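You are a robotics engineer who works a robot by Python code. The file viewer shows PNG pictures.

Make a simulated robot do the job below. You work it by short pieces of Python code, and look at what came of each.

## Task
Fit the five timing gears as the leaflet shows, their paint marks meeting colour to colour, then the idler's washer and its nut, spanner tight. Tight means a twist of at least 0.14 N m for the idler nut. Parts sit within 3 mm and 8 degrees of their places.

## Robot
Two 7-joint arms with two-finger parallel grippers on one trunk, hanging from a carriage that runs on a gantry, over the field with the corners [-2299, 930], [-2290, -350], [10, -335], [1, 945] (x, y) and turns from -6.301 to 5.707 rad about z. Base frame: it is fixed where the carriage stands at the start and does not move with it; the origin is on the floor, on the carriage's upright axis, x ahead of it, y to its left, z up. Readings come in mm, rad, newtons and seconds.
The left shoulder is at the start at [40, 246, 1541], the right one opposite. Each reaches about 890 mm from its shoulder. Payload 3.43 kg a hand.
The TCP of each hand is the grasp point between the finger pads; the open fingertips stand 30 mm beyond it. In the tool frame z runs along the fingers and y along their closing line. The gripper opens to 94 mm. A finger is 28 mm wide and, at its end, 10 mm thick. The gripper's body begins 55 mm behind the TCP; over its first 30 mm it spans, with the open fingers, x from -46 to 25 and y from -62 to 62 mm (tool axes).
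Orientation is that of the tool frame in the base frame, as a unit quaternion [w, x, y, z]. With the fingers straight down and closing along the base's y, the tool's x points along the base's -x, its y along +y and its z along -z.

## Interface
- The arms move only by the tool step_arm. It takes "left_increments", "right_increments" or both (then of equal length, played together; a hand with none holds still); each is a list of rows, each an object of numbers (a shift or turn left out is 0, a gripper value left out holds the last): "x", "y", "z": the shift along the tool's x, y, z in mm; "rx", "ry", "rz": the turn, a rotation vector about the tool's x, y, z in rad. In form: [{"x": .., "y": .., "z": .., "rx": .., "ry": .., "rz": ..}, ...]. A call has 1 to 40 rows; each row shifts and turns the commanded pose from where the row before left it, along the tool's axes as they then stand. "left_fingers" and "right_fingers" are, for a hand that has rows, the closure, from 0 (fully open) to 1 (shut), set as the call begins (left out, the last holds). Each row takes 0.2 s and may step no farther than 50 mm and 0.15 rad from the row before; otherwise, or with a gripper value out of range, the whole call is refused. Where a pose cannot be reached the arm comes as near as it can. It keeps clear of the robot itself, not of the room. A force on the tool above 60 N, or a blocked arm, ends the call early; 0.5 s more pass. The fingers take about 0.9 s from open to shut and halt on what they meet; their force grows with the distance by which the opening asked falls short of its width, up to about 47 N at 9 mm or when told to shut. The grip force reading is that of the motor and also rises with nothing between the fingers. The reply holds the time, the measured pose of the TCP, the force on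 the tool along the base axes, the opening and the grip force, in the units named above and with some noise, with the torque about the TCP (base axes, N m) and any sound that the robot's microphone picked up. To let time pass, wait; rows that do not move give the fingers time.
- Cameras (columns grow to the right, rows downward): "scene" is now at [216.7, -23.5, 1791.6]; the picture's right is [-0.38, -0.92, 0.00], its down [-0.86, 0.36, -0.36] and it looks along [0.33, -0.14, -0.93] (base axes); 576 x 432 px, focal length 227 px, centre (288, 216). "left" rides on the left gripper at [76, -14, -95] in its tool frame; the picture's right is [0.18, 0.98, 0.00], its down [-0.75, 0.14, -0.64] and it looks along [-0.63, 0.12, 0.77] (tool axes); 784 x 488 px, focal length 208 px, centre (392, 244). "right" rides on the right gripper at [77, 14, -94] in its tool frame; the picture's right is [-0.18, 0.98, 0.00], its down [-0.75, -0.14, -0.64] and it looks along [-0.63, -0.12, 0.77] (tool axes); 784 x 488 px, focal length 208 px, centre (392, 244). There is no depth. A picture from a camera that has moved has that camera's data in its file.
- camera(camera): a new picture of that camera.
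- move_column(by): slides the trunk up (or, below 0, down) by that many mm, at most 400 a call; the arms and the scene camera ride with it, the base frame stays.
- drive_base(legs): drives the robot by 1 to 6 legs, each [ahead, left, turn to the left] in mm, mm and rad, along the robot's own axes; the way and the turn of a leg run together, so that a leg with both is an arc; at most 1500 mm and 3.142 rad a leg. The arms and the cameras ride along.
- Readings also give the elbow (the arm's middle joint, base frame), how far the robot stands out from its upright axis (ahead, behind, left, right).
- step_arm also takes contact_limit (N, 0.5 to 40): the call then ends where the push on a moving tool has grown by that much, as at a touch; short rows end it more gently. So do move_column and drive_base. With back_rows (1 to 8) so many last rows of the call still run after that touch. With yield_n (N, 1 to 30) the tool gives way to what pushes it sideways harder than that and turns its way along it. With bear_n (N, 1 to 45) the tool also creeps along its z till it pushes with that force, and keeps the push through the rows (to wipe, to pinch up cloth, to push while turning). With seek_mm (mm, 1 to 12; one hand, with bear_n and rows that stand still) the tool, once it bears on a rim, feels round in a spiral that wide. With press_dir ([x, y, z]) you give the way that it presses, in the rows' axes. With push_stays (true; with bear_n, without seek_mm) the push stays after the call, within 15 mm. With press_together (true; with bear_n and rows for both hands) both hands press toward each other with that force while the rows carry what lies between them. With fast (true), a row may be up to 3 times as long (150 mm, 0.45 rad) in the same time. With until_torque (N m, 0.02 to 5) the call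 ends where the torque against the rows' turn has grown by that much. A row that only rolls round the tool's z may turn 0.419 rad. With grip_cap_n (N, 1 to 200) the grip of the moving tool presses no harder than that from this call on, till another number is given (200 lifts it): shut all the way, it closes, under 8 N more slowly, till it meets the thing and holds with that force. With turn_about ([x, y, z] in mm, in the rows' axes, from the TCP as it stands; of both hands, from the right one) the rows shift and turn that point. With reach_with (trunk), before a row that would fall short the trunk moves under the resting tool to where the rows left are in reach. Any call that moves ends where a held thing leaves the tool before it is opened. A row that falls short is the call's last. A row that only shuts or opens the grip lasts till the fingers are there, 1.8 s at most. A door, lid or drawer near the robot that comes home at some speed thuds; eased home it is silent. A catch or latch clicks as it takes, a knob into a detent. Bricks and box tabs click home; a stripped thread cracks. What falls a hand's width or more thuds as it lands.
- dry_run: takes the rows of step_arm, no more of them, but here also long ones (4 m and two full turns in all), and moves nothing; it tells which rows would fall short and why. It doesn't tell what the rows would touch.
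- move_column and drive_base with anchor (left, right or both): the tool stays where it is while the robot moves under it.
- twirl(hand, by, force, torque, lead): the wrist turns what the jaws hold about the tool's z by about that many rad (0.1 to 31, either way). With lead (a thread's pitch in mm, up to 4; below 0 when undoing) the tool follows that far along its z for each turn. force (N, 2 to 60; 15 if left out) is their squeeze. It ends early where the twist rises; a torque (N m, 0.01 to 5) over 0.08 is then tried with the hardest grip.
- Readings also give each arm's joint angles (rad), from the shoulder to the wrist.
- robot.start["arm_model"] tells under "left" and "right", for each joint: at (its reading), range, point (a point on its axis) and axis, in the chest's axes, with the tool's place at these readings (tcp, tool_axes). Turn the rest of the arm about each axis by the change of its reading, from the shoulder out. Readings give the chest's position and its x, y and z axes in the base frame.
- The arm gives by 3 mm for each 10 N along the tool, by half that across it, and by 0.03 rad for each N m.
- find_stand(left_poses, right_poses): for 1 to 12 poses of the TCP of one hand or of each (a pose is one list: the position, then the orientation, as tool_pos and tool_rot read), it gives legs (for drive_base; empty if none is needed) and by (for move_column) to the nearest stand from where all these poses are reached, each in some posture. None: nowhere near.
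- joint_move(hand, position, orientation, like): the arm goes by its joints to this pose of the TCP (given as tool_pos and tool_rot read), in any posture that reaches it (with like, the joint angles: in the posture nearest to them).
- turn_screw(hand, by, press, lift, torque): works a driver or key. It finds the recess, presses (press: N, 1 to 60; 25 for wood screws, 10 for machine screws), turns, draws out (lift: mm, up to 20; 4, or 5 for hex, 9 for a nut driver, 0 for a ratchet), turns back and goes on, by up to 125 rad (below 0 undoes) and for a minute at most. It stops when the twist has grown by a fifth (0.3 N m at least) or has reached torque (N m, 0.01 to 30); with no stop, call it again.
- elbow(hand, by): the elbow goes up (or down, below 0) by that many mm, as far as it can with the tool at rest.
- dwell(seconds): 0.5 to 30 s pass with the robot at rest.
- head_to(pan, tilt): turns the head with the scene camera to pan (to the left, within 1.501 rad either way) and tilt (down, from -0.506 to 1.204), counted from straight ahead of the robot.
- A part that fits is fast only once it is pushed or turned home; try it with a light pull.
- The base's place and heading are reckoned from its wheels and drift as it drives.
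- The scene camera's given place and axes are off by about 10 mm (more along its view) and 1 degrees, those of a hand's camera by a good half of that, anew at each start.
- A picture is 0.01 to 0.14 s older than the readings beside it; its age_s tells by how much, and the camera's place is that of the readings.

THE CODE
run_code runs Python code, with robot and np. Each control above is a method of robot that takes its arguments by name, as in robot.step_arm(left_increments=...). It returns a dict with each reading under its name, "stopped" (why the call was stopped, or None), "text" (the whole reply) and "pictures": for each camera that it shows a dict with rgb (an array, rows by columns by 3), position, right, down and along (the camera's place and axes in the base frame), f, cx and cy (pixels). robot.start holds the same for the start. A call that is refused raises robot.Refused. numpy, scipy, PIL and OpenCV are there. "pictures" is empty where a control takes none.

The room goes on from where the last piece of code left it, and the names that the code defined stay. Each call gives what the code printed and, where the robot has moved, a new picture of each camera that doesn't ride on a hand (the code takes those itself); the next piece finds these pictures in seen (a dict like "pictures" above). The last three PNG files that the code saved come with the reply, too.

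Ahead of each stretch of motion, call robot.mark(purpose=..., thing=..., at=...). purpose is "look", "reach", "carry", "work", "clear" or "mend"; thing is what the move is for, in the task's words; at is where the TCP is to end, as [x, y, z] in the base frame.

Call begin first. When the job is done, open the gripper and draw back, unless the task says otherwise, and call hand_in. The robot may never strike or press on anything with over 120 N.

Request:
begin()

```text
The code runs in /workdir/runs/start0.
t: 0.0
left_tool_pos: [419.6, 374.1, 1232.5]
left_tool_rot: [0.0, 0.0, 1.0, 0.0]
left_force: [-0.3, 0.0, -0.5]
left_wrist_torque: [0.01, 0.03, 0.01]
left_opening: 94.0
left_grip_force: 0.1
left_joint angles: [-0.817, 2.276, 0.36, 2.009, -0.859, 0.19, 2.494]
left_elbow: [226.5, 498.6, 1674.3]
right_tool_pos: [453.9, -440.3, 1149.8]
right_tool_rot: [0.0, 0.0, 1.0, 0.0]
right_force: [-0.2, -0.2, -0.5]
right_wrist_torque: [-0.05, -0.02, 0.01]
right_opening: 93.9
right_grip_force: 0.0
right_joint angles: [-1.124, 2.234, 0.431, 1.691, -0.773, 0.185, 2.272]
right_elbow: [250.2, -505.8, 1609.2]
trunk travel left (down, up): [-694.0, 87.0]
robot x, y, heading: [1.3, 1.6, 0.002]
stands out: [508.0, 94.0, 581.0, 586.0]
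chest position: [0.0, -0.8, 1539.7]
chest axes: [[1.0, 0.0, 0.0], [0.0, 1.0, 0.0], [0.0, 0.0, 1.0]]
head pan, tilt: [-0.393, 1.201]
at 0 s; pictures: scene
```

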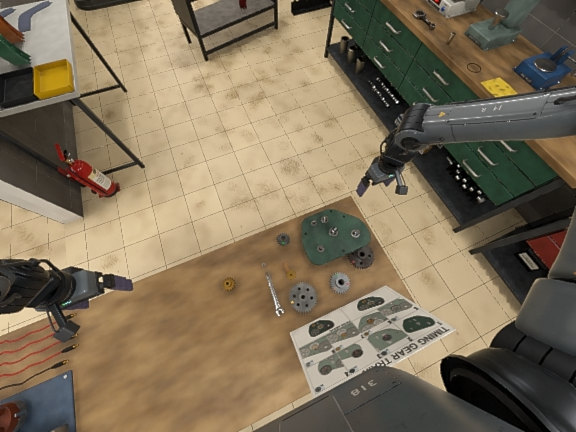

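```python
from PIL import Image
import json
print(robot.start.keys())
print(robot.start['text'])
print(json.dumps(robot.start['arm_model'], default=lambda o: np.array(o).tolist()))
P={}
for c in ['scene','left','right']:
    r=robot.camera(camera=c)
    p=r['pictures'][c]; P[c]=p
    print(c,{k:v for k,v in p.items() if k!='rgb'})
    Image.fromarray(p['rgb']).save(f'{c}.png')
im=Image.fromarray(P['scene']['rgb']).crop((200,180,470,410)).resize((1350,1150),Image.LANCZOS); im.save('scene.png')
```

```text
dict_keys(['stopped', 'text', 't', 'left_tool_pos', 'left_tool_rot', 'left_force', 'left_wrist_torque', 'left_opening', 'left_grip_force', 'left_joint angles', 'left_elbow', 'right_tool_pos', 'right_tool_rot', 'right_force', 'right_wrist_torque', 'right_opening', 'right_grip_force', 'right_joint angles', 'right_elbow', 'trunk travel left (down, up)', 'robot x, y, heading', 'stands out', 'chest position', 'chest axes', 'head pan, tilt', 'pictures', 'arm_model'])
t: 0.0
left_tool_pos: [419.6, 374.1, 1232.5]
left_tool_rot: [0.0, 0.0, 1.0, 0.0]
left_force: [-0.3, 0.0, -0.5]
left_wrist_torque: [0.01, 0.03, 0.01]
left_opening: 94.0
left_grip_force: 0.1
left_joint angles: [-0.817, 2.276, 0.36, 2.009, -0.859, 0.19, 2.494]
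left_elbow: [226.5, 498.6, 1674.3]
right_tool_pos: [453.9, -440.3, 1149.8]
right_tool_rot: [0.0, 0.0, 1.0, 0.0]
right_force: [-0.2, -0.2, -0.5]
right_wrist_torque: [-0.05, -0.02, 0.01]
right_opening: 93.9
right_grip_force: 0.0
right_joint angles: [-1.124, 2.234, 0.431, 1.691, -0.773, 0.185, 2.272]
right_elbow: [250.2, -505.8, 1609.2]
trunk travel left (down, up): [-694.0, 87.0]
robot x, y, heading: [1.3, 1.6, 0.002]
stands out: [508.0, 94.0, 581.0, 586.0]
chest position: [0.0, -0.8, 1539.7]
chest axes: [[1.0, 0.0, 0.0], [0.0, 1.0, 0.0], [0.0, 0.0, 1.0]]
head pan, tilt: [-0.393, 1.201]
{"left": {"at": [-0.81769, 2.27678, 0.35901, 2.00957, -0.85905, 0.18989, 2.4939], "range": [[-1.15192, 2.96706], [-0.40143, 2.56563], [-2.56563, 2.56563], [0.03491, 2.51327], [-1.46608, 1.46608], [-2.00713, 2.00713], [-3.00197, 3.00197]], "point": [[40.0, 173.2, 0.0], [40.0, 246.2, 0.0], [88.1, 323.5, 45.1], [226.5, 496.9, 134.7], [408.1, 365.5, -40.9], [419.9, 374.4, -117.6], [419.9, 374.4, -172.6]], "axis": [[0.0, -1.0, 0.0], [0.6839, 0.0, -0.7296], [-0.4733, -0.761, -0.4437], [-0.2795, 0.6074, -0.7436], [-0.7834, -0.5921, -0.1891], [-0.6029, 0.7978, -0.0001], [-0.0004, -0.0001, 1.0]], "slides": [false, false, false, false, false, false, false], "tcp": [420.0, 374.4, -307.6], "tool_axes": [[-1.0, 0.0005, -0.0004], [0.0005, 1.0, 0.0001], [0.0004, 0.0001, -1.0]]}, "right": {"at": [-1.12347, 2.23385, 0.43179, 1.6907, -0.77388, 0.18431, 2.27172], "range": [[-1.15192, 2.96706], [-0.40143, 2.56563], [-2.56563, 2.56563], [0.03491, 2.51327], [-1.46608, 1.46608], [-2.00713, 2.00713], [-3.00197, 3.00197]], "point": [[40.0, -173.2, 0.0], [40.0, -246.2, 0.0], [96.4, -326.3, 27.1], [249.6, -505.1, 69.1], [444.6, -429.6, -124.2], [453.8, -440.6, -201.0], [453.8, -440.6, -256.0]], "axis": [[0.0, -1.0, 0.0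], [-0.4326, 0.0, 0.9016], [0.5549, -0.7881, 0.2663], [0.4644, 0.559, 0.6869], [0.6335, -0.7517, 0.1835], [0.7647, 0.6444, -0.0001], [0.0001, -0.0002, -1.0]], "slides": [false, false, false, false, false, false, false], "tcp": [453.8, -440.6, -391.0], "tool_axes": [[-1.0, 0.0006, -0.0001], [0.0006, 1.0, -0.0002], [0.0001, -0.0002, -1.0]]}}
scene {'position': array([ 216.7,  -23.5, 1791.6]), 'right': array([-0.3819, -0.9242,  0.    ]), 'down': array([-0.8614,  0.356 , -0.3624]), 'along': array([ 0.3349, -0.1384, -0.932 ]), 'f': 227.1, 'cx': 288.0, 'cy': 216.0, 'age_s': 0.014}
left {'position': array([ 344.8,  360.1, 1325.9]), 'right': array([-1.828e-01,  9.832e-01, -1.000e-04]), 'down': array([0.7521, 0.1398, 0.644 ]), 'along': array([ 0.6333,  0.1176, -0.7649]), 'f': 208.0, 'cx': 392.0, 'cy': 244.0, 'age_s': 0.041}
right {'position': array([ 376.2, -426.4, 1244.2]), 'right': array([1.852e-01, 9.827e-01, 4.000e-04]), 'down': array([ 0.7528, -0.1422,  0.6428]), 'along': array([ 0.6317, -0.1188, -0.766 ]), 'f': 208.0, 'cx': 392.0, 'cy': 244.0, 'age_s': 0.039}
at 0 s; pictures: left.png, right.png, scene.png
```

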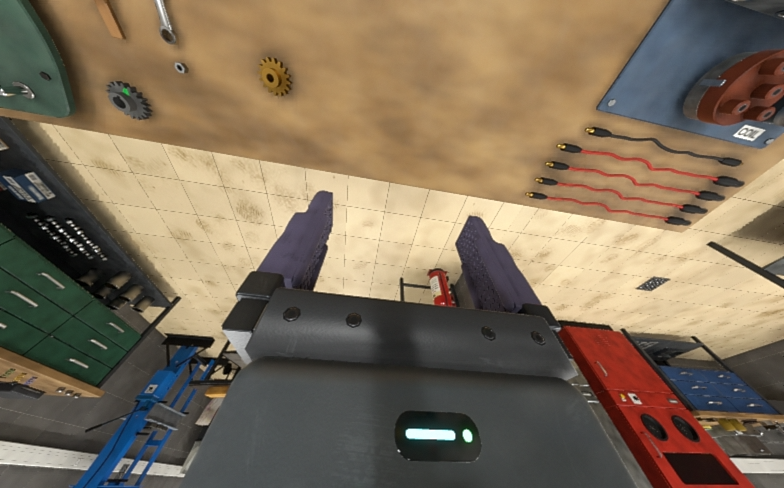

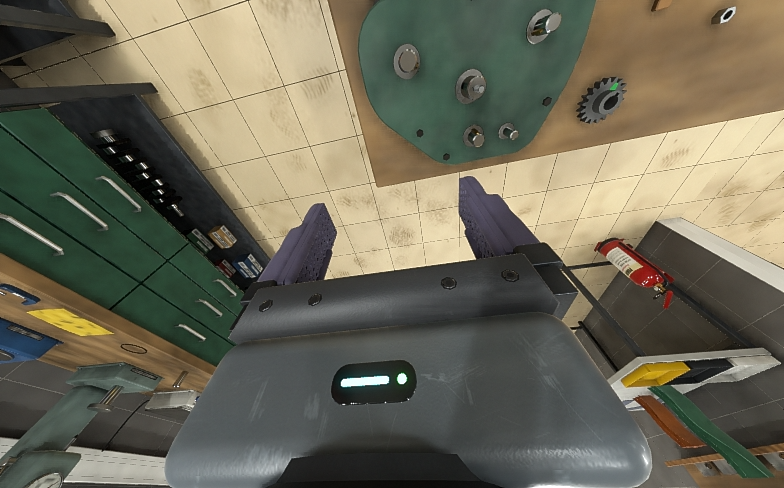

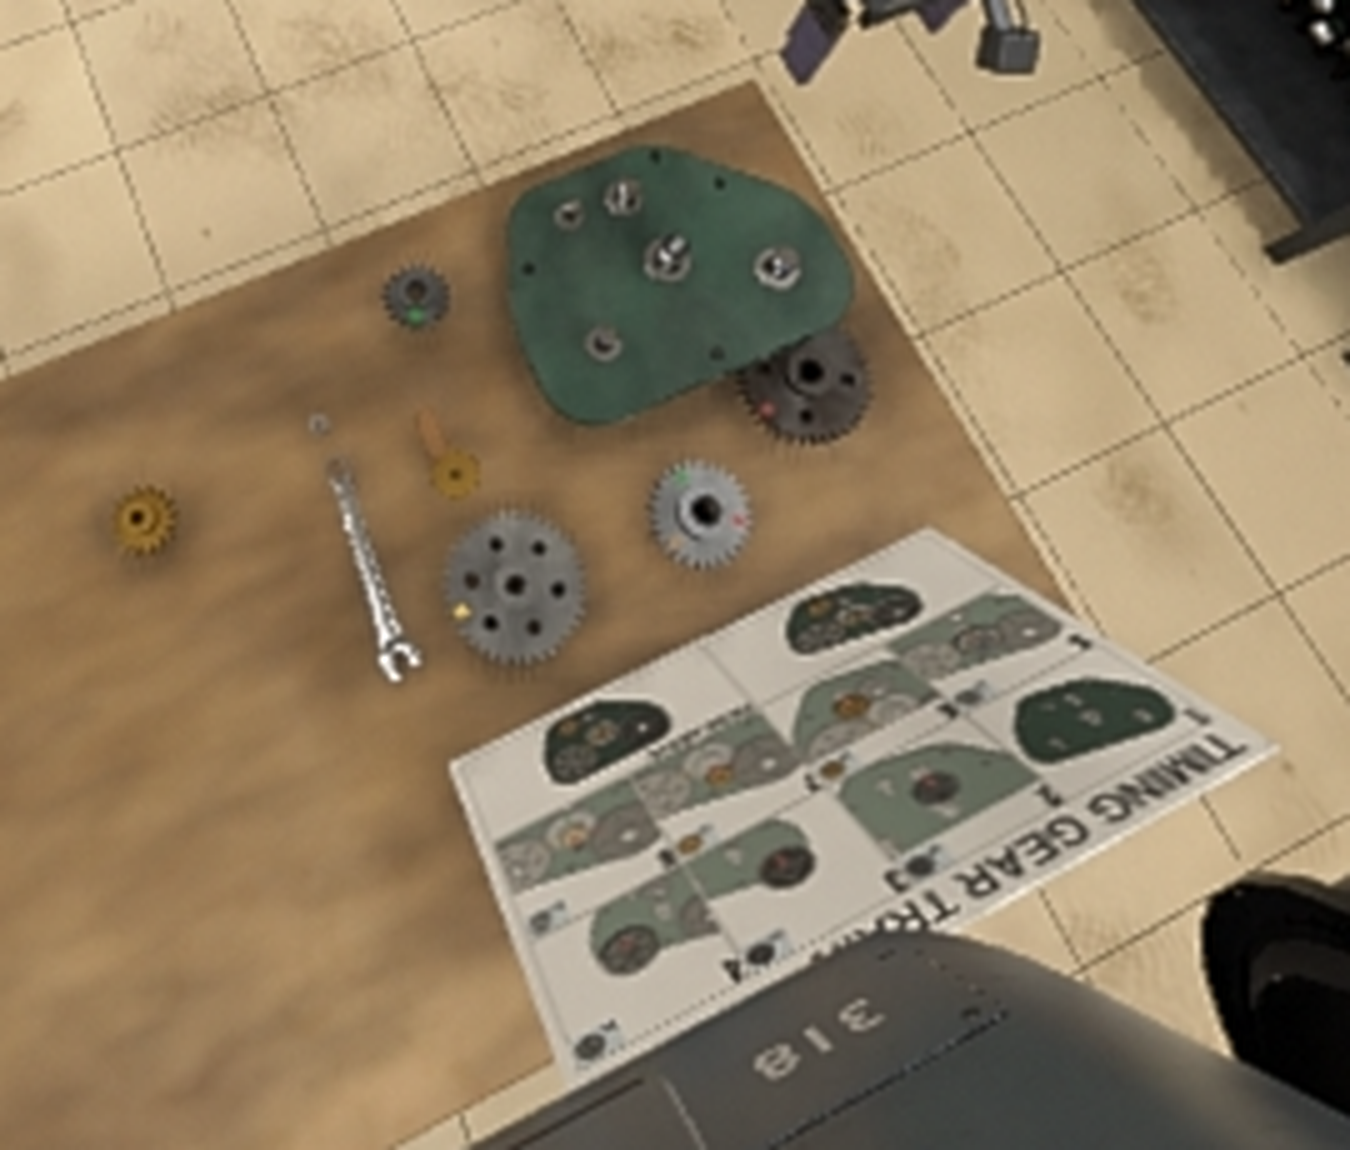

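```python
def ray(p,u,v):
    d=p['along']+p['right']*(u-p['cx'])/p['f']+p['down']*(v-p['cy'])/p['f']
    return np.array(p['position'],float), d/np.linalg.norm(d)
def tri(obs):
    A=np.zeros((3,3));b=np.zeros(3)
    rs=[ray(*o) for o in obs]
    for o,d in rs:
        M=np.eye(3)-np.outer(d,d);A+=M;b+=M@o
    x=np.linalg.solve(A,b)
    return x,[np.linalg.norm(np.cross(x-o,d)) for o,d in rs]
def onz(p,u,v,z):
    o,d=ray(p,u,v); return o+d*(z-o[2])/d[2]
def proj(p,X):
    X=np.asarray(X,float)-p['position']
    z=X@p['along']
    return np.stack([p['cx']+p['f']*(X@p['right'])/z,p['cy']+p['f']*(X@p['down'])/z],-1)
S,L,R=P['scene'],P['left'],P['right']
sc=lambda u,v:(S,200+u/5,180+v/5)
print('small grey',tri([sc(415,291),(R,609,101),(L,121,100)]))
print('nut',tri([sc(319,423),(R,726,16),(L,180,67)]))
print('brass',tri([sc(138,518),(L,271,77)]))
print('corner',tri([sc(752,80),(R,377,186)]))
print('plate hole',tri([sc(529,269),(R,547,101),(L,46,76)]))
print('plate hole',tri([sc(655,156),(R,447,157)]))
print('plate hole',tri([sc(719,183),(R,420,133)]))
```

```text
small grey (array([ 471.06191321, -108.9503757 ,  868.23758769]), [np.float64(8.965207593584635), np.float64(3.9458166412939457), np.float64(7.264173671373454)])
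nut (array([402.37853394,   5.39144504, 854.69439243]), [np.float64(9.377014410122834), np.float64(2.9810516893406893), np.float64(7.807012291546602)])
brass (array([383.66462511, 163.41849478, 877.63861096]), [np.float64(8.625360233348037), np.float64(8.625360233348012)])
corner (array([ 562.02269676, -495.09956372,  796.66729471]), [np.float64(7.174153963457428), np.float64(7.174153963457353)])
plate hole (array([ 452.47567683, -204.4046313 ,  874.51000441]), [np.float64(10.471594766180997), np.float64(3.8868435711283955), np.float64(8.795121985951493)])
plate hole (array([ 508.04091483, -350.4785229 ,  853.21979215]), [np.float64(6.033876130139585), np.float64(6.033876130139601)])
plate hole (array([ 464.00490215, -394.36805165,  842.84214586]), [np.float64(4.339590308395477), np.float64(4.3395903083955885)])
at 0 s; pictures: none, as the robot has not moved
```

```python
import cv2
from scipy.spatial.transform import Rotation as Rot
def snap(c,n=6):
    acc=None; pos=[]; rs=[]
    for i in range(n):
        r=robot.camera(camera=c); p=r['pictures'][c]; rs.append(r)
        acc=p['rgb'].astype(float) if acc is None else acc+p['rgb']
    p=dict(p); p['rgb']=np.clip(acc/n+.5,0,255).astype(np.uint8); p['rgbf']=acc/n; p['rs']=[{k:v for k,v in r.items() if k!='pictures'} for r in rs]
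    for k in ['position','right','down','along']:
        p[k]=np.mean([r['pictures'][c][k] for r in rs],0)
    return p
S0=snap('scene',12); L0=snap('left',8); R0=snap('right',8)
print(S0['rs'][0]['text']); print(S0['rs'][1]['text'])
for nm,(u,v) in dict(bl=(450,765),br=(928,527),big=(515,585),dark=(808,380),idler=(702,513),small=(415,295),brass=(145,520),washer=(455,474),nut=(319,423),ring=(340,470),open=(398,660)).items():
    print(nm,onz(S0,200+u/5,180+v/5,850).round())
src=np.float32([[1278,745],[928,527],[450,765],[575,1085]])/5+np.float32([200,180])-0.4
dst=np.float32([[0,0],[0,1000],[1400,1000],[1400,0]])
H=cv2.getPerspectiveTransform(src,dst)
Image.fromarray(cv2.warpPerspective(S0['rgb'],H,(1400,1000),flags=cv2.INTER_LANCZOS4)).save('leaf.png')
Image.fromarray(R0['rgb']).crop((340,0,760,200)).resize((1680,800),Image.LANCZOS).save('r.png')
Image.fromarray(L0['rgb']).crop((0,0,320,140)).resize((1600,700),Image.LANCZOS).save('l.png')
```

```text
taken
taken
bl [122.   8. 850.]
br [ 133. -409.  850.]
big [219. -88. 850.]
dark [ 273. -378.  850.]
idler [ 211. -248.  850.]
small [ 466. -103.  850.]
brass [376. 165. 850.]
washer [315. -77. 850.]
nut [395.  10. 850.]
ring [353.   8. 850.]
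open [204.  17. 850.]
at 0 s; pictures: leaf.png, r.png, l.png
```

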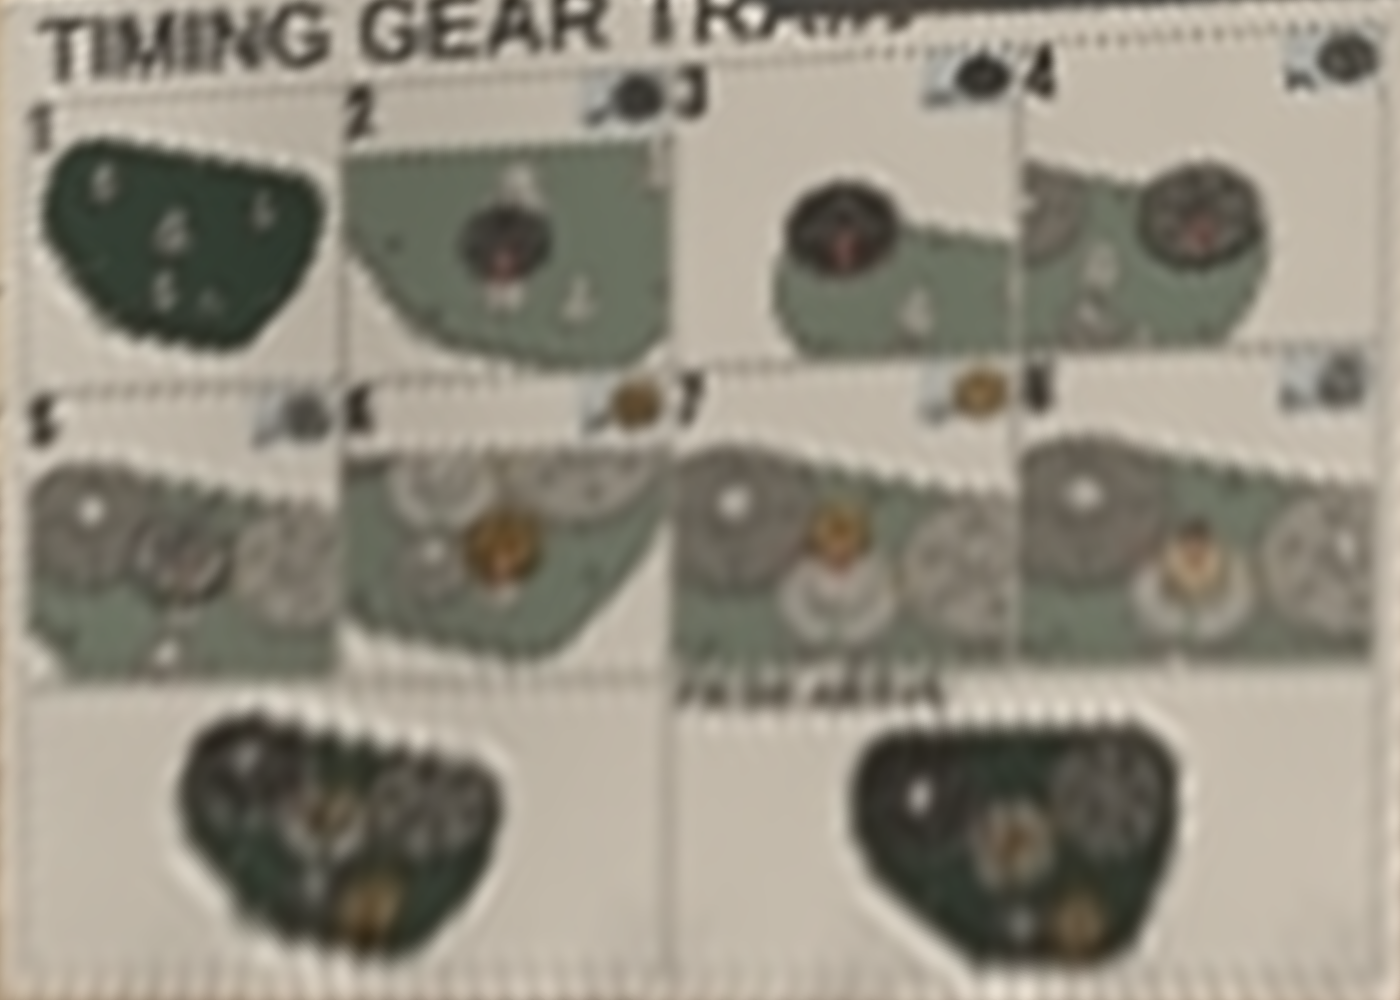

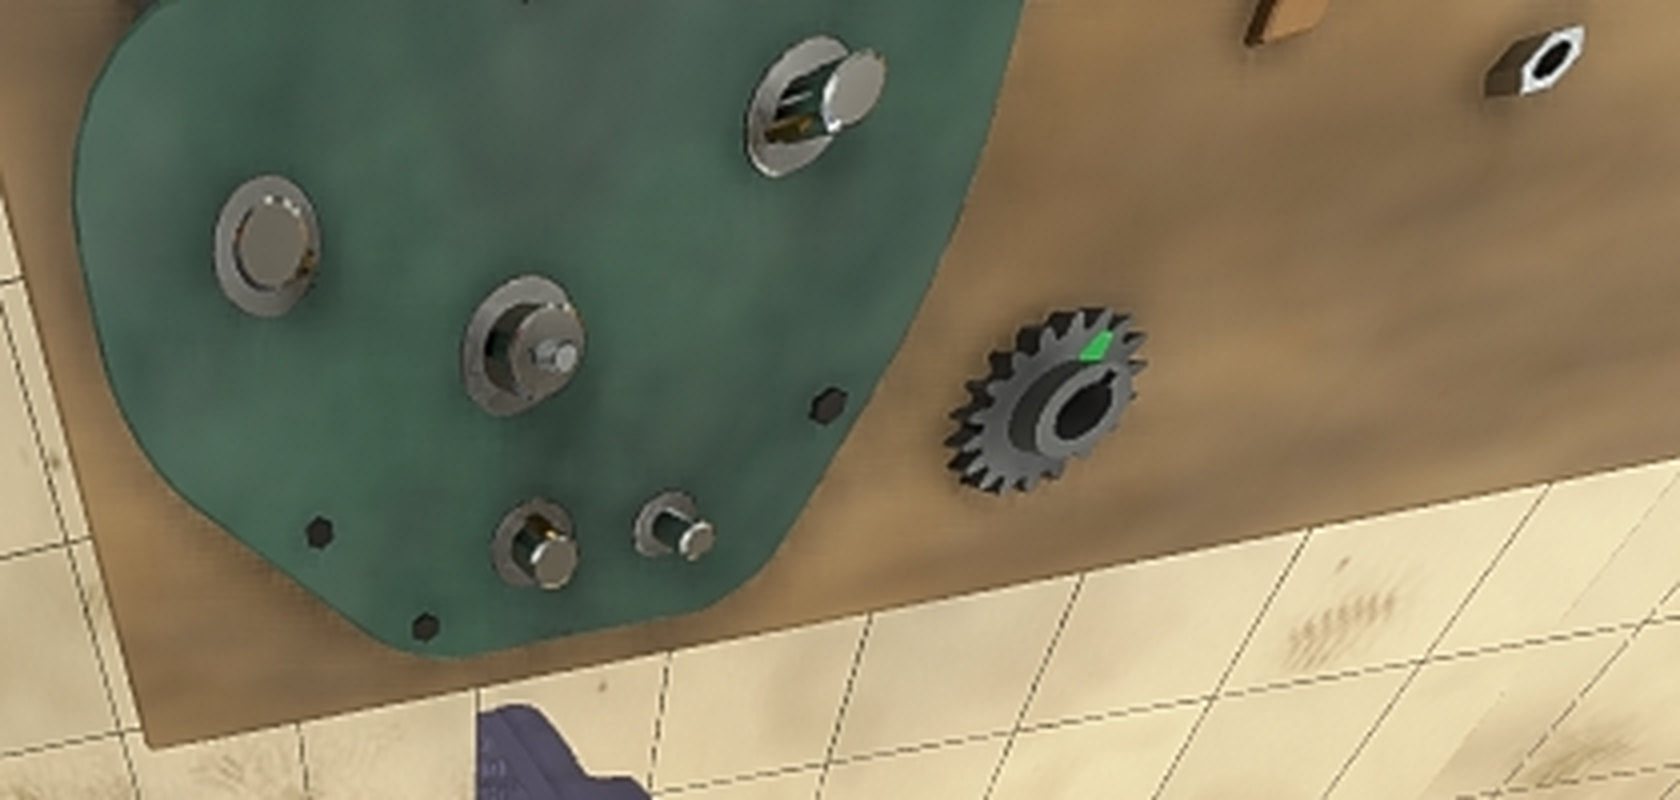

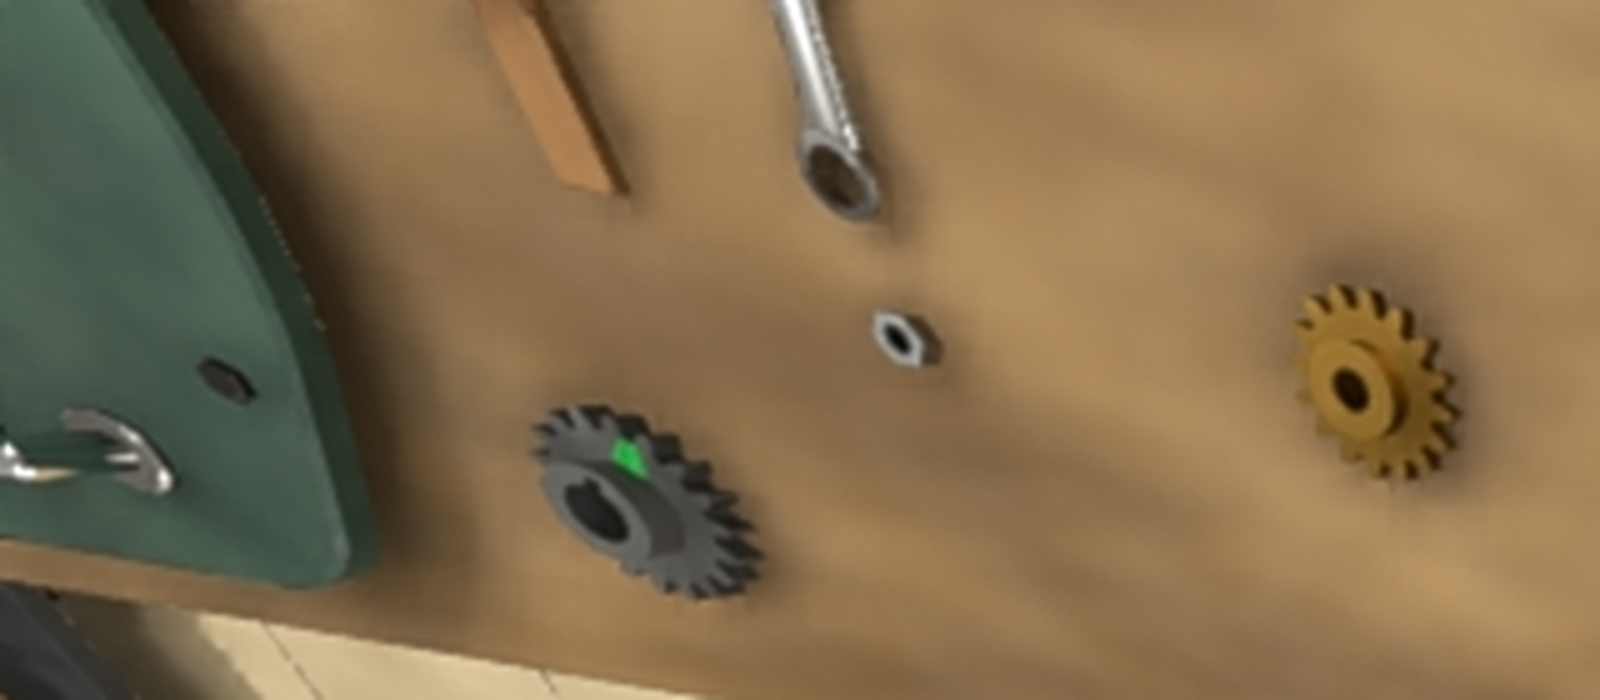

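```python
from scipy.spatial.transform import Slerp
print(S0['rs'][0].keys())
def q2R(q): return Rot.from_quat([q[1],q[2],q[3],q[0]]).as_matrix()
def R2q(R):
    q=Rot.from_matrix(R).as_quat(); return [q[3],q[0],q[1],q[2]]
def Rz(d): return Rot.from_euler('z',d,degrees=True).as_matrix()
D0=np.diag([-1.,1,-1])
def down(yaw): return Rz(yaw)@D0
def yaw_of(R): return np.degrees(np.arctan2(-R[1,0],-R[0,0]))
last=robot.start
def pose(h,r=None):
    r=r or last
    return np.array(r[h+'_tool_pos'],float), q2R(r[h+'_tool_rot'])
def to_rows(p0,R0_,seq):
    rows=[]
    for p,R in seq:
        d=R0_.T@(p-p0); w=Rot.from_matrix(R0_.T@R).as_rotvec()
        rows.append(dict(x=float(d[0]),y=float(d[1]),z=float(d[2]),rx=float(w[0]),ry=float(w[1]),rz=float(w[2])))
        p0,R0_=p,R
    return rows
def path(p0,R0_,wps,v=40,w=0.135,blend=0.0,ease=True):
    # wps: list of (pos,R); dense polyline, smoothed corners, eased ends
    Ps=[np.array(p0,float)]+[np.array(a,float) for a,b in wps]; Rs=[R0_]+[b for a,b in wps]
    ts=[0]
    for i in range(1,len(Ps)):
        ts.append(ts[-1]+max(np.linalg.norm(Ps[i]-Ps[i-1])/v,Rot.from_matrix(Rs[i-1].T@Rs[i]).magnitude()/w,1e-3))
    ts=np.array(ts); Ps=np.array(Ps); sl=Slerp(ts,Rot.from_matrix(np.array(Rs)))
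    Tt=ts[-1]
    if ease and Tt>1.5:
        n=int(np.ceil(Tt+1.6)); wt=np.ones(n); wt[0]=.5; wt[-1]=.3; wt[-2]=.7
    else:
        n=max(1,int(np.ceil(Tt))); wt=np.ones(n)
    s=np.clip(np.cumsum(wt)/wt.sum()*Tt,0,Tt)
    f=lambda t:np.array([np.interp(t,ts,Ps[:,k]) for k in range(3)])
    seq=[]
    for t in s:
        b=min(blend,t,Tt-t)
        p=np.mean([f(t+b*k) for k in np.linspace(-1,1,9)],0)
        seq.append((p,sl(t).as_matrix()))
    return seq
def brief(r,h):
    p,R=pose(h,r)
    print(f"t={r['t']} {h} pos",p,'yaw %.2f'%yaw_of(R),'z-axis',R[:,2].round(4),'F',r[h+'_force'],'T',r[h+'_wrist_torque'],'open',r[h+'_opening'],'grip',r[h+'_grip_force'],'q',r[h+'_joint angles'],'stopped:',r['stopped'],{k:v for k,v in r.items() if k not in robot.start})
def go(h,wps,fingers=None,v=40,w=0.135,blend=0.0,ease=True,dry=False,frm=None,**kw):
    global last
    p0,R0_=frm if frm is not None else pose(h)
    rows=to_rows(p0,R0_,path(p0,R0_,wps,v,w,blend,ease))
    a={h+'_increments':rows}
    if dry: 
        r=robot.dry_run(**a); print(len(rows),r['text']); return r
    if fingers is not None: a[h+'_fingers']=fingers
    last=robot.step_arm(**a,**kw); brief(last,h); return last
AM=robot.start['arm_model']
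def fk(h,q):
    m=AM[h]; R=np.eye(3); t=np.zeros(3); pts=[]
    for i in range(7):
        a=np.array(m['axis'][i]); p=np.array(m['point'][i]); pts.append(R@p+t)
        Ri=Rot.from_rotvec(a/np.linalg.norm(a)*(q[i]-m['at'][i])).as_matrix()
        t=t+R@(p-Ri@p); R=R@Ri
    return R@np.array(m['tcp'])+t, R@np.array(m['tool_axes']).T, np.array(pts)
go('right',[([440,-380,1080],down(90)),([440,-280,1020],down(170)),([466,-105,960],down(180))],dry=True)
```

```text
dict_keys(['stopped', 'text', 'taken'])
29 right hand would fall short: row 10, 11, 12, 13, 14, 15, 16, 17, 18, 19, 20, 21, 22, 23, 24, 25, 26, 27, 28, 29 (row 10: joint 1, 2 at its end (1 is at the shoulder); short by 10.0 mm and 0.14 rad; another posture of the arm reaches the last pose; with reach_with the robot looks for a place from which the rows are in reach)
at 0 s; pictures: scene
```

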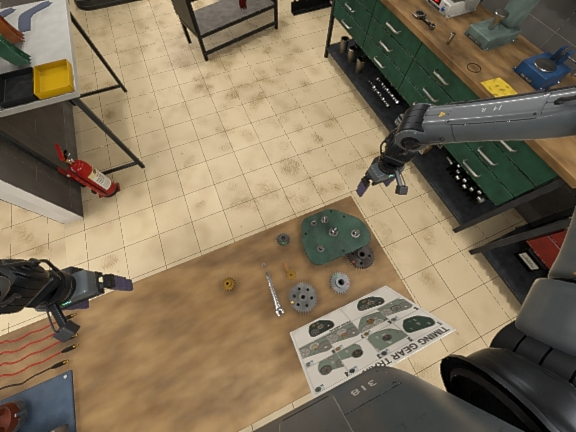

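```python
from scipy.optimize import least_squares
def ik(h,p,R,q0,chest=(0,0,1540),wq=0.02):
    lo,hi=np.array(AM[h]['range']).T
    p=np.array(p,float)-np.array(chest)
    def res(q):
        pp,RR,_=fk(h,q)
        return np.r_[(pp-p)/100,Rot.from_matrix(R.T@RR).as_rotvec()*2,wq*(q-q0)*0.1]
    s=least_squares(res,np.clip(q0,lo+1e-3,hi-1e-3),bounds=(lo,hi),max_nfev=60)
    pp,RR,pts=fk(h,s.x)
    return s.x,np.linalg.norm(pp-p),Rot.from_matrix(R.T@RR).magnitude(),pts[3]+chest,np.min(np.minimum(s.x-lo,hi-s.x))
np.set_printoptions(suppress=True,precision=3,linewidth=170)
rng=np.random.default_rng(0)
q0=np.array(AM['right']['at'])
lo,hi=np.array(AM['right']['range']).T
for cz in [1540,1400,1300]:
  for p in [(466,-105,880),(480,-310,910),(270,-380,880),(215,-90,880)]:
    q,e,a,el,mg=ik('right',p,down(180),q0-np.r_[0,0,0,0,0,0,3.1],(0,0,cz))
    print(cz,p,'near',q,round(e,1),round(a,3),el.round(),round(mg,2))
    q,e,a,el,mg=ik('right',p,down(180),np.array([.5,.8,0,1.2,0,0,0]),(0,0,cz))
    print(cz,p,'mid ',q,round(e,1),round(a,3),el.round(),round(mg,2))
print(S0['rs'][0]['taken'])
```

```text
1540 (466, -105, 880) near [-1.152  2.566  0.291  2.046 -0.173 -0.081 -0.409] 278.7 0.321 [ 316. -423. 1630.] 0.0
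1540 (466, -105, 880) mid  [ 0.62   0.146 -1.008  0.75  -0.894 -0.779 -1.539] 0.0 0.0 [ 251. -269. 1274.] 0.55
1540 (480, -310, 910) near [-1.152  2.566  0.081  1.886 -0.13  -0.017 -0.518] 195.5 0.181 [ 313. -429. 1628.] 0.0
1540 (480, -310, 910) mid  [ 0.718  0.561 -1.182  0.923 -1.007 -0.45  -1.485] 0.0 0.0 [ 248. -402. 1320.] 0.46
1540 (270, -380, 880) near [-0.108  0.84  -0.554  1.497 -0.825 -0.676 -1.74 ] 0.0 0.0 [  41. -488. 1300.] 0.64
1540 (270, -380, 880) mid  [ 0.19   0.989 -1.059  1.515 -0.716 -0.528 -1.491] 0.0 0.0 [  95. -514. 1338.] 0.75
1540 (215, -90, 880) near [-1.152  2.566  0.155  2.361 -0.13  -0.221 -0.401] 277.0 0.305 [ 315. -427. 1628.] 0.0
1540 (215, -90, 880) mid  [ 0.154  0.469 -1.155  1.578 -0.756 -1.084 -1.267] 0.0 0.0 [ 101. -374. 1231.] 0.71
1400 (466, -105, 880) near [-1.152  2.566  0.44   2.041 -0.308 -0.056 -0.343] 159.9 0.324 [ 318. -419. 1493.] 0.0
1400 (466, -105, 880) mid  [ 0.823  0.33  -1.167  1.249 -1.411 -0.691 -0.857] 0.0 0.0 [ 290. -329. 1185.] 0.05
1400 (480, -310, 910) near [-1.152  2.566  0.215  1.835 -0.294  0.061 -0.492] 68.5 0.14 [ 315. -425. 1489.] 0.0
1400 (480, -310, 910) mid  [ 0.794  0.751 -1.036  1.377 -1.402 -0.516 -1.142] 0.0 0.0 [ 241. -458. 1225.] 0.06
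1400 (270, -380, 880) near [-1.152  2.12   0.006  2.112 -0.289 -0.26  -0.889] 42.5 0.09 [ 214. -535. 1443.] 0.0
1400 (270, -380, 880) mid  [ 0.11   1.229 -0.783  1.965 -1.065 -0.56  -1.167] 0.0 0.0 [  77. -558. 1269.] 0.4
1400 (215, -90, 880) near [-1.152  2.566  0.298  2.441 -0.249 -0.282 -0.281] 158.0 0.311 [ 316. -423. 1490.] 0.0
1400 (215, -90, 880) mid  [-0.427  0.096 -0.362  2.055 -0.896 -1.654 -1.878] 0.0 0.0 [ -73. -268. 1080.] 0.35
1300 (466, -105, 880) near [-1.152  2.566  0.621  2.03  -0.509 -0.002 -0.271] 88.0 0.286 [ 319. -415. 1396.] 0.0
1300 (466, -105, 880) mid  [ 1.188  0.422 -1.499  1.533 -1.466 -0.344 -0.49 ] 0.0 0.0 [ 339. -356. 1182.] 0.0
1300 (480, -310, 910) near [-1.152  2.566  0.444  1.763 -0.643  0.195 -0.494] 1.5 0.006 [ 318. -419. 1393.] 0.0
1300 (480, -310, 910) mid  [ 1.168  0.882 -1.37   1.618 -1.466 -0.257 -0.874] 0.0 0.0 [ 262. -488. 1212.] 0.0
1300 (270, -380, 880) near [-1.034  1.897  0.289  2.251 -0.839 -0.309 -0.794] 0.0 0.0 [ 156. -564. 1334.] 0.12
1300 (270, -380, 880) mid  [ 0.138  1.381 -0.612  2.219 -1.3   -0.431 -0.911] 0.0 0.0 [  77. -576. 1223.] 0.17
1300 (215, -90, 880) near [-1.152  2.566  0.511  2.513 -0.461 -0.294 -0.083] 85.5 0.286 [ 318. -418. 1394.] 0.0
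1300 (215, -90, 880) mid  [ 1.219  0.374 -1.877  2.294 -1.466 -0.532  0.372] 0.0 0.0 [ 343. -342. 1179.] 0.0
at 0 s; pictures: none, as the robot has not moved
```

```python
tgt=np.array([420,-330,1030.])
for seed in [[.5,.9,-1.1,1.4,-1,-.4,-1.3],[.2,1.0,-.7,1.4,-1,-.4,-1.3]]:
    q,e,a,el,mg=ik('right',tgt,down(180),np.array(seed))
    print(q,e,a,el,mg)
    for s in np.linspace(0,1,7):
        pp,RR,pts=fk('right',q0+(q-q0)*s); print('  ',(pp+[0,0,1540]).round(),RR[:,2].round(2),(pts[3]+[0,0,1540]).round())
```

```text
[ 0.683  0.902 -1.076  1.576 -1.301 -0.504 -1.102] 8.907506981754279e-05 5.854744996817036e-07 [ 197.731 -494.833 1369.594] 0.16479160606614118
   [ 454. -441. 1149.] [ 0. -0. -1.] [ 250. -505. 1609.]
   [ 414. -575. 1183.] [ 0.06 -0.15 -0.99] [ 171. -550. 1619.]
   [ 350. -635. 1165.] [ 0.04 -0.18 -0.98] [ 103. -577. 1586.]
   [ 309. -619. 1109.] [-0.   -0.12 -0.99] [  67. -585. 1523.]
   [ 314. -544. 1050.] [-0.03 -0.03 -1.  ] [  74. -573. 1450.]
   [ 357. -438. 1019.] [-0.04  0.03 -1.  ] [ 122. -542. 1393.]
   [ 420. -330. 1030.] [ 0.  0. -1.] [ 198. -495. 1370.]
[ 0.522  0.832 -0.808  1.55  -1.41  -0.62  -1.17 ] 0.00010353463773169784 1.0173393394271181e-06 [ 180.84  -481.542 1338.72 ] 0.05605638719068917
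   [ 454. -441. 1149.] [ 0. -0. -1.] [ 250. -505. 1609.]
   [ 418. -573. 1182.] [ 0.07 -0.15 -0.99] [ 171. -551. 1615.]
   [ 356. -636. 1167.] [ 0.05 -0.2  -0.98] [ 102. -578. 1579.]
   [ 313. -625. 1114.] [-0.   -0.16 -0.99] [  64. -585. 1513.]
   [ 314. -555. 1054.] [-0.04 -0.07 -1.  ] [  66. -569. 1437.]
   [ 356. -448. 1021.] [-0.05 -0.   -1.  ] [ 109. -534. 1373.]
   [ 420. -330. 1030.] [ 0.  0. -1.] [ 181. -482. 1339.]
at 0 s; pictures: none, as the robot has not moved
```

```python
q,e,a,el,mg=ik('right',tgt,down(180),np.array([.8,1.1,-1.3,1.5,-1,-.3,-1.1])); print(q,mg)
robot.mark(purpose='reach',thing='small timing gear (green mark)',at=[466,-105,880])
last=robot.joint_move(hand='right',position=tgt.tolist(),orientation=R2q(down(180)),like=q.tolist())
print(last['text'])
R1=snap('right',8); R1['pose']=pose('right'); R0['pose']=pose('right',robot.start); L0['pose']=pose('left',robot.start)
def show(p,box=None,s=2,name='v.png'):
    im=Image.fromarray(p['rgb'])
    if box: im=im.crop(box)
    im.resize((int(im.width*s),int(im.height*s)),Image.BICUBIC).save(name)
show(R1)
```

```text
[ 0.864  0.938 -1.353  1.599 -1.197 -0.404 -1.034] 0.268815147714091
t: 4.6
left_tool_pos: [419.7, 374.2, 1232.6]
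left_tool_rot: [0.0, 0.0, 1.0, 0.0]
left_force: [0.0, 0.4, 0.1]
left_wrist_torque: [0.01, -0.02, 0.02]
left_opening: 94.0
left_grip_force: 0.0
left_joint angles: [-0.815, 2.278, 0.358, 2.011, -0.859, 0.19, 2.494]
left_elbow: [226.5, 498.6, 1674.3]
right_tool_pos: [419.8, -330.4, 1030.0]
right_tool_rot: [0.002, 1.0, -0.001, 0.001]
right_force: [-0.1, 0.7, 0.2]
right_wrist_torque: [0.0, 0.03, 0.01]
right_opening: 93.9
right_grip_force: 0.0
right_joint angles: [0.852, 0.937, -1.333, 1.599, -1.204, -0.414, -1.037]
right_elbow: [214.6, -501.0, 1396.3]
trunk travel left (down, up): [-694.0, 87.0]
robot x, y, heading: [1.3, 1.6, 0.002]
stands out: [524.0, 94.0, 581.0, 577.0]
chest position: [0.1, -0.8, 1539.3]
chest axes: [[1.0, 0.0, 0.0001], [0.0, 1.0, 0.0], [-0.0001, 0.0, 1.0]]
head pan, tilt: [-0.393, 1.201]
at 5 s; pictures: scene, v.png
```

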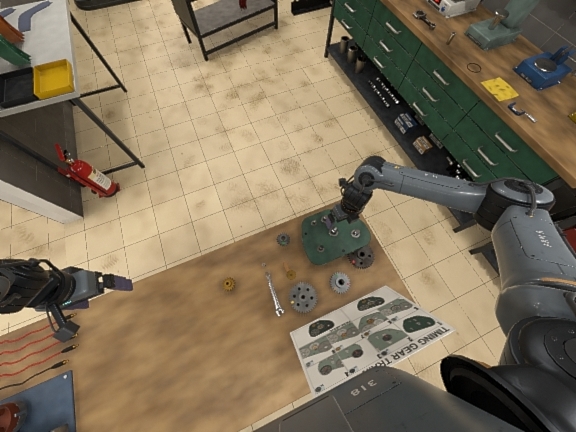

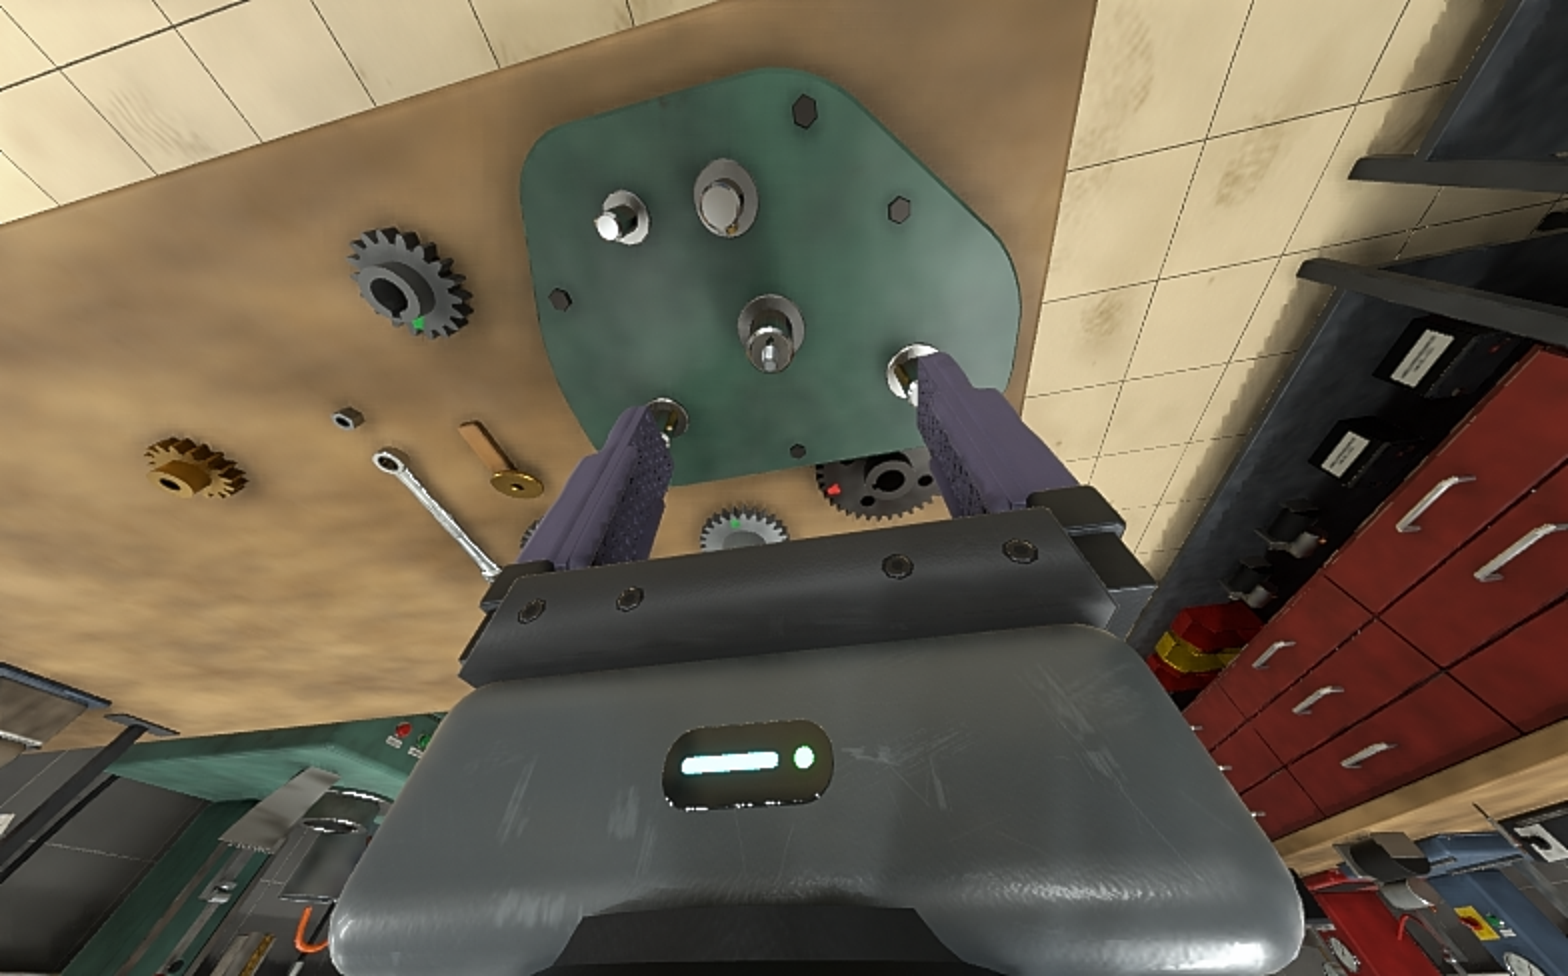

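```python
def blob(p,u,v,r=9,thr=None,dark=True):
    g=p['rgbf'][:,:,1]
    u0,v0=int(round(u)),int(round(v))
    a=g[max(0,v0-r):v0+r+1,u0-r:u0+r+1]
    big=cv2.resize(a,None,fx=8,fy=8,interpolation=cv2.INTER_CUBIC)
    bg=np.median(np.r_[a[0],a[-1],a[:,0],a[:,-1]]); fg=g[v0,u0]
    m=(big<(bg+fg)/2).astype(np.uint8)
    n,lab=cv2.connectedComponents(m); l=lab[(v0-max(0,v0-r))*8+4,r*8+4]
    ys,xs=np.nonzero(lab==l)
    return u0-r+(xs.mean()+.5)/8, max(0,v0-r)+(ys.mean()+.5)/8
# pixel coords: continuous, pixel i spans [i,i+1]
b0=[blob(R0,547,101),blob(R0,446,157),blob(R0,420,133)]
b1=[blob(R1,280,149,11),blob(R1,402,55,13),blob(R1,449,105,11),blob(R1,398,225,7)]
print(b0,b1)
for a,b in zip(b0,b1): print(tri([(R0,*a),(R1,*b)]))
def ortho(p,z,x0,x1,y0,y1,s=4,grid=10,f=False):
    # up=+x, left=+y
    xs=x1-(np.arange(int((x1-x0)*s))+.5)/s; ys=y1-(np.arange(int((y1-y0)*s))+.5)/s
    X,Y=np.meshgrid(xs,ys,indexing='ij')
    uv=proj(p,np.stack([X,Y,np.full_like(X,z)],-1)).astype(np.float32)-.5
    im=cv2.remap(p['rgb'],uv[...,0],uv[...,1],cv2.INTER_CUBIC)
    if grid:
        for x in np.arange(np.ceil(x0/grid)*grid,x1,grid):
            r=int((x1-x)*s); cv2.line(im,(0,r),(8,r),(255,255,0),1); cv2.putText(im,'%d'%x,(10,r+4),0,.4,(255,255,0),1)
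            for y in np.arange(np.ceil(y0/grid)*grid,y1,grid):
                cv2.circle(im,(int((y1-y)*s),r),1,(0,255,255),-1)
        for y in np.arange(np.ceil(y0/grid)*grid,y1,grid):
            c=int((y1-y)*s); cv2.line(im,(c,0),(c,8),(255,255,0),1); cv2.putText(im,'%d'%y,(c-16,20),0,.4,(255,255,0),1)
    return im
def sv(im,name): Image.fromarray(im).save(name)
show(R1,(160,60,500,260),5,'a.png')
sv(np.vstack([ortho(R0,872,280,560,-460,-50,3,20),ortho(R1,872,280,560,-460,-50,3,20)]),'o.png')
for p in (R0,R1):
    t,R=p['pose']; print(R.T@(p['position']-t),R.T@p['right'],R.T@p['down'],R.T@p['along'])
```

```text
[(np.float64(546.9214021815623), np.float64(101.49071956368755)), (np.float64(446.407781124498), np.float64(156.81275100401606)), (np.float64(419.9221603360117), np.float64(133.26511139517896))] [(np.float64(280.34061485546454), np.float64(149.73584595764416)), (np.float64(402.3386049366761), np.float64(56.10887287843543)), (np.float64(449.5092763599731), np.float64(104.98647022610253)), (np.float64(398.9531874167776), np.float64(225.62920272969373))]
(array([ 452.633, -211.585,  881.089]), [np.float64(0.7751415647497749), np.float64(0.7751415647497603)])
(array([ 504.106, -356.359,  880.01 ]), [np.float64(0.5592728465140236), np.float64(0.5592728465140478)])
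(array([ 459.923, -396.747,  879.914]), [np.float64(0.579093322669704), np.float64(0.5790933226697473)])
[ 77.7  13.9 -94.4] [-0.185  0.983 -0.   ] [-0.753 -0.142 -0.643] [-0.632 -0.119  0.766]
[ 76.52   14.231 -95.891] [-0.184  0.983  0.   ] [-0.753 -0.14  -0.643] [-0.632 -0.118  0.766]
at 5 s; pictures: a.png, o.png
```

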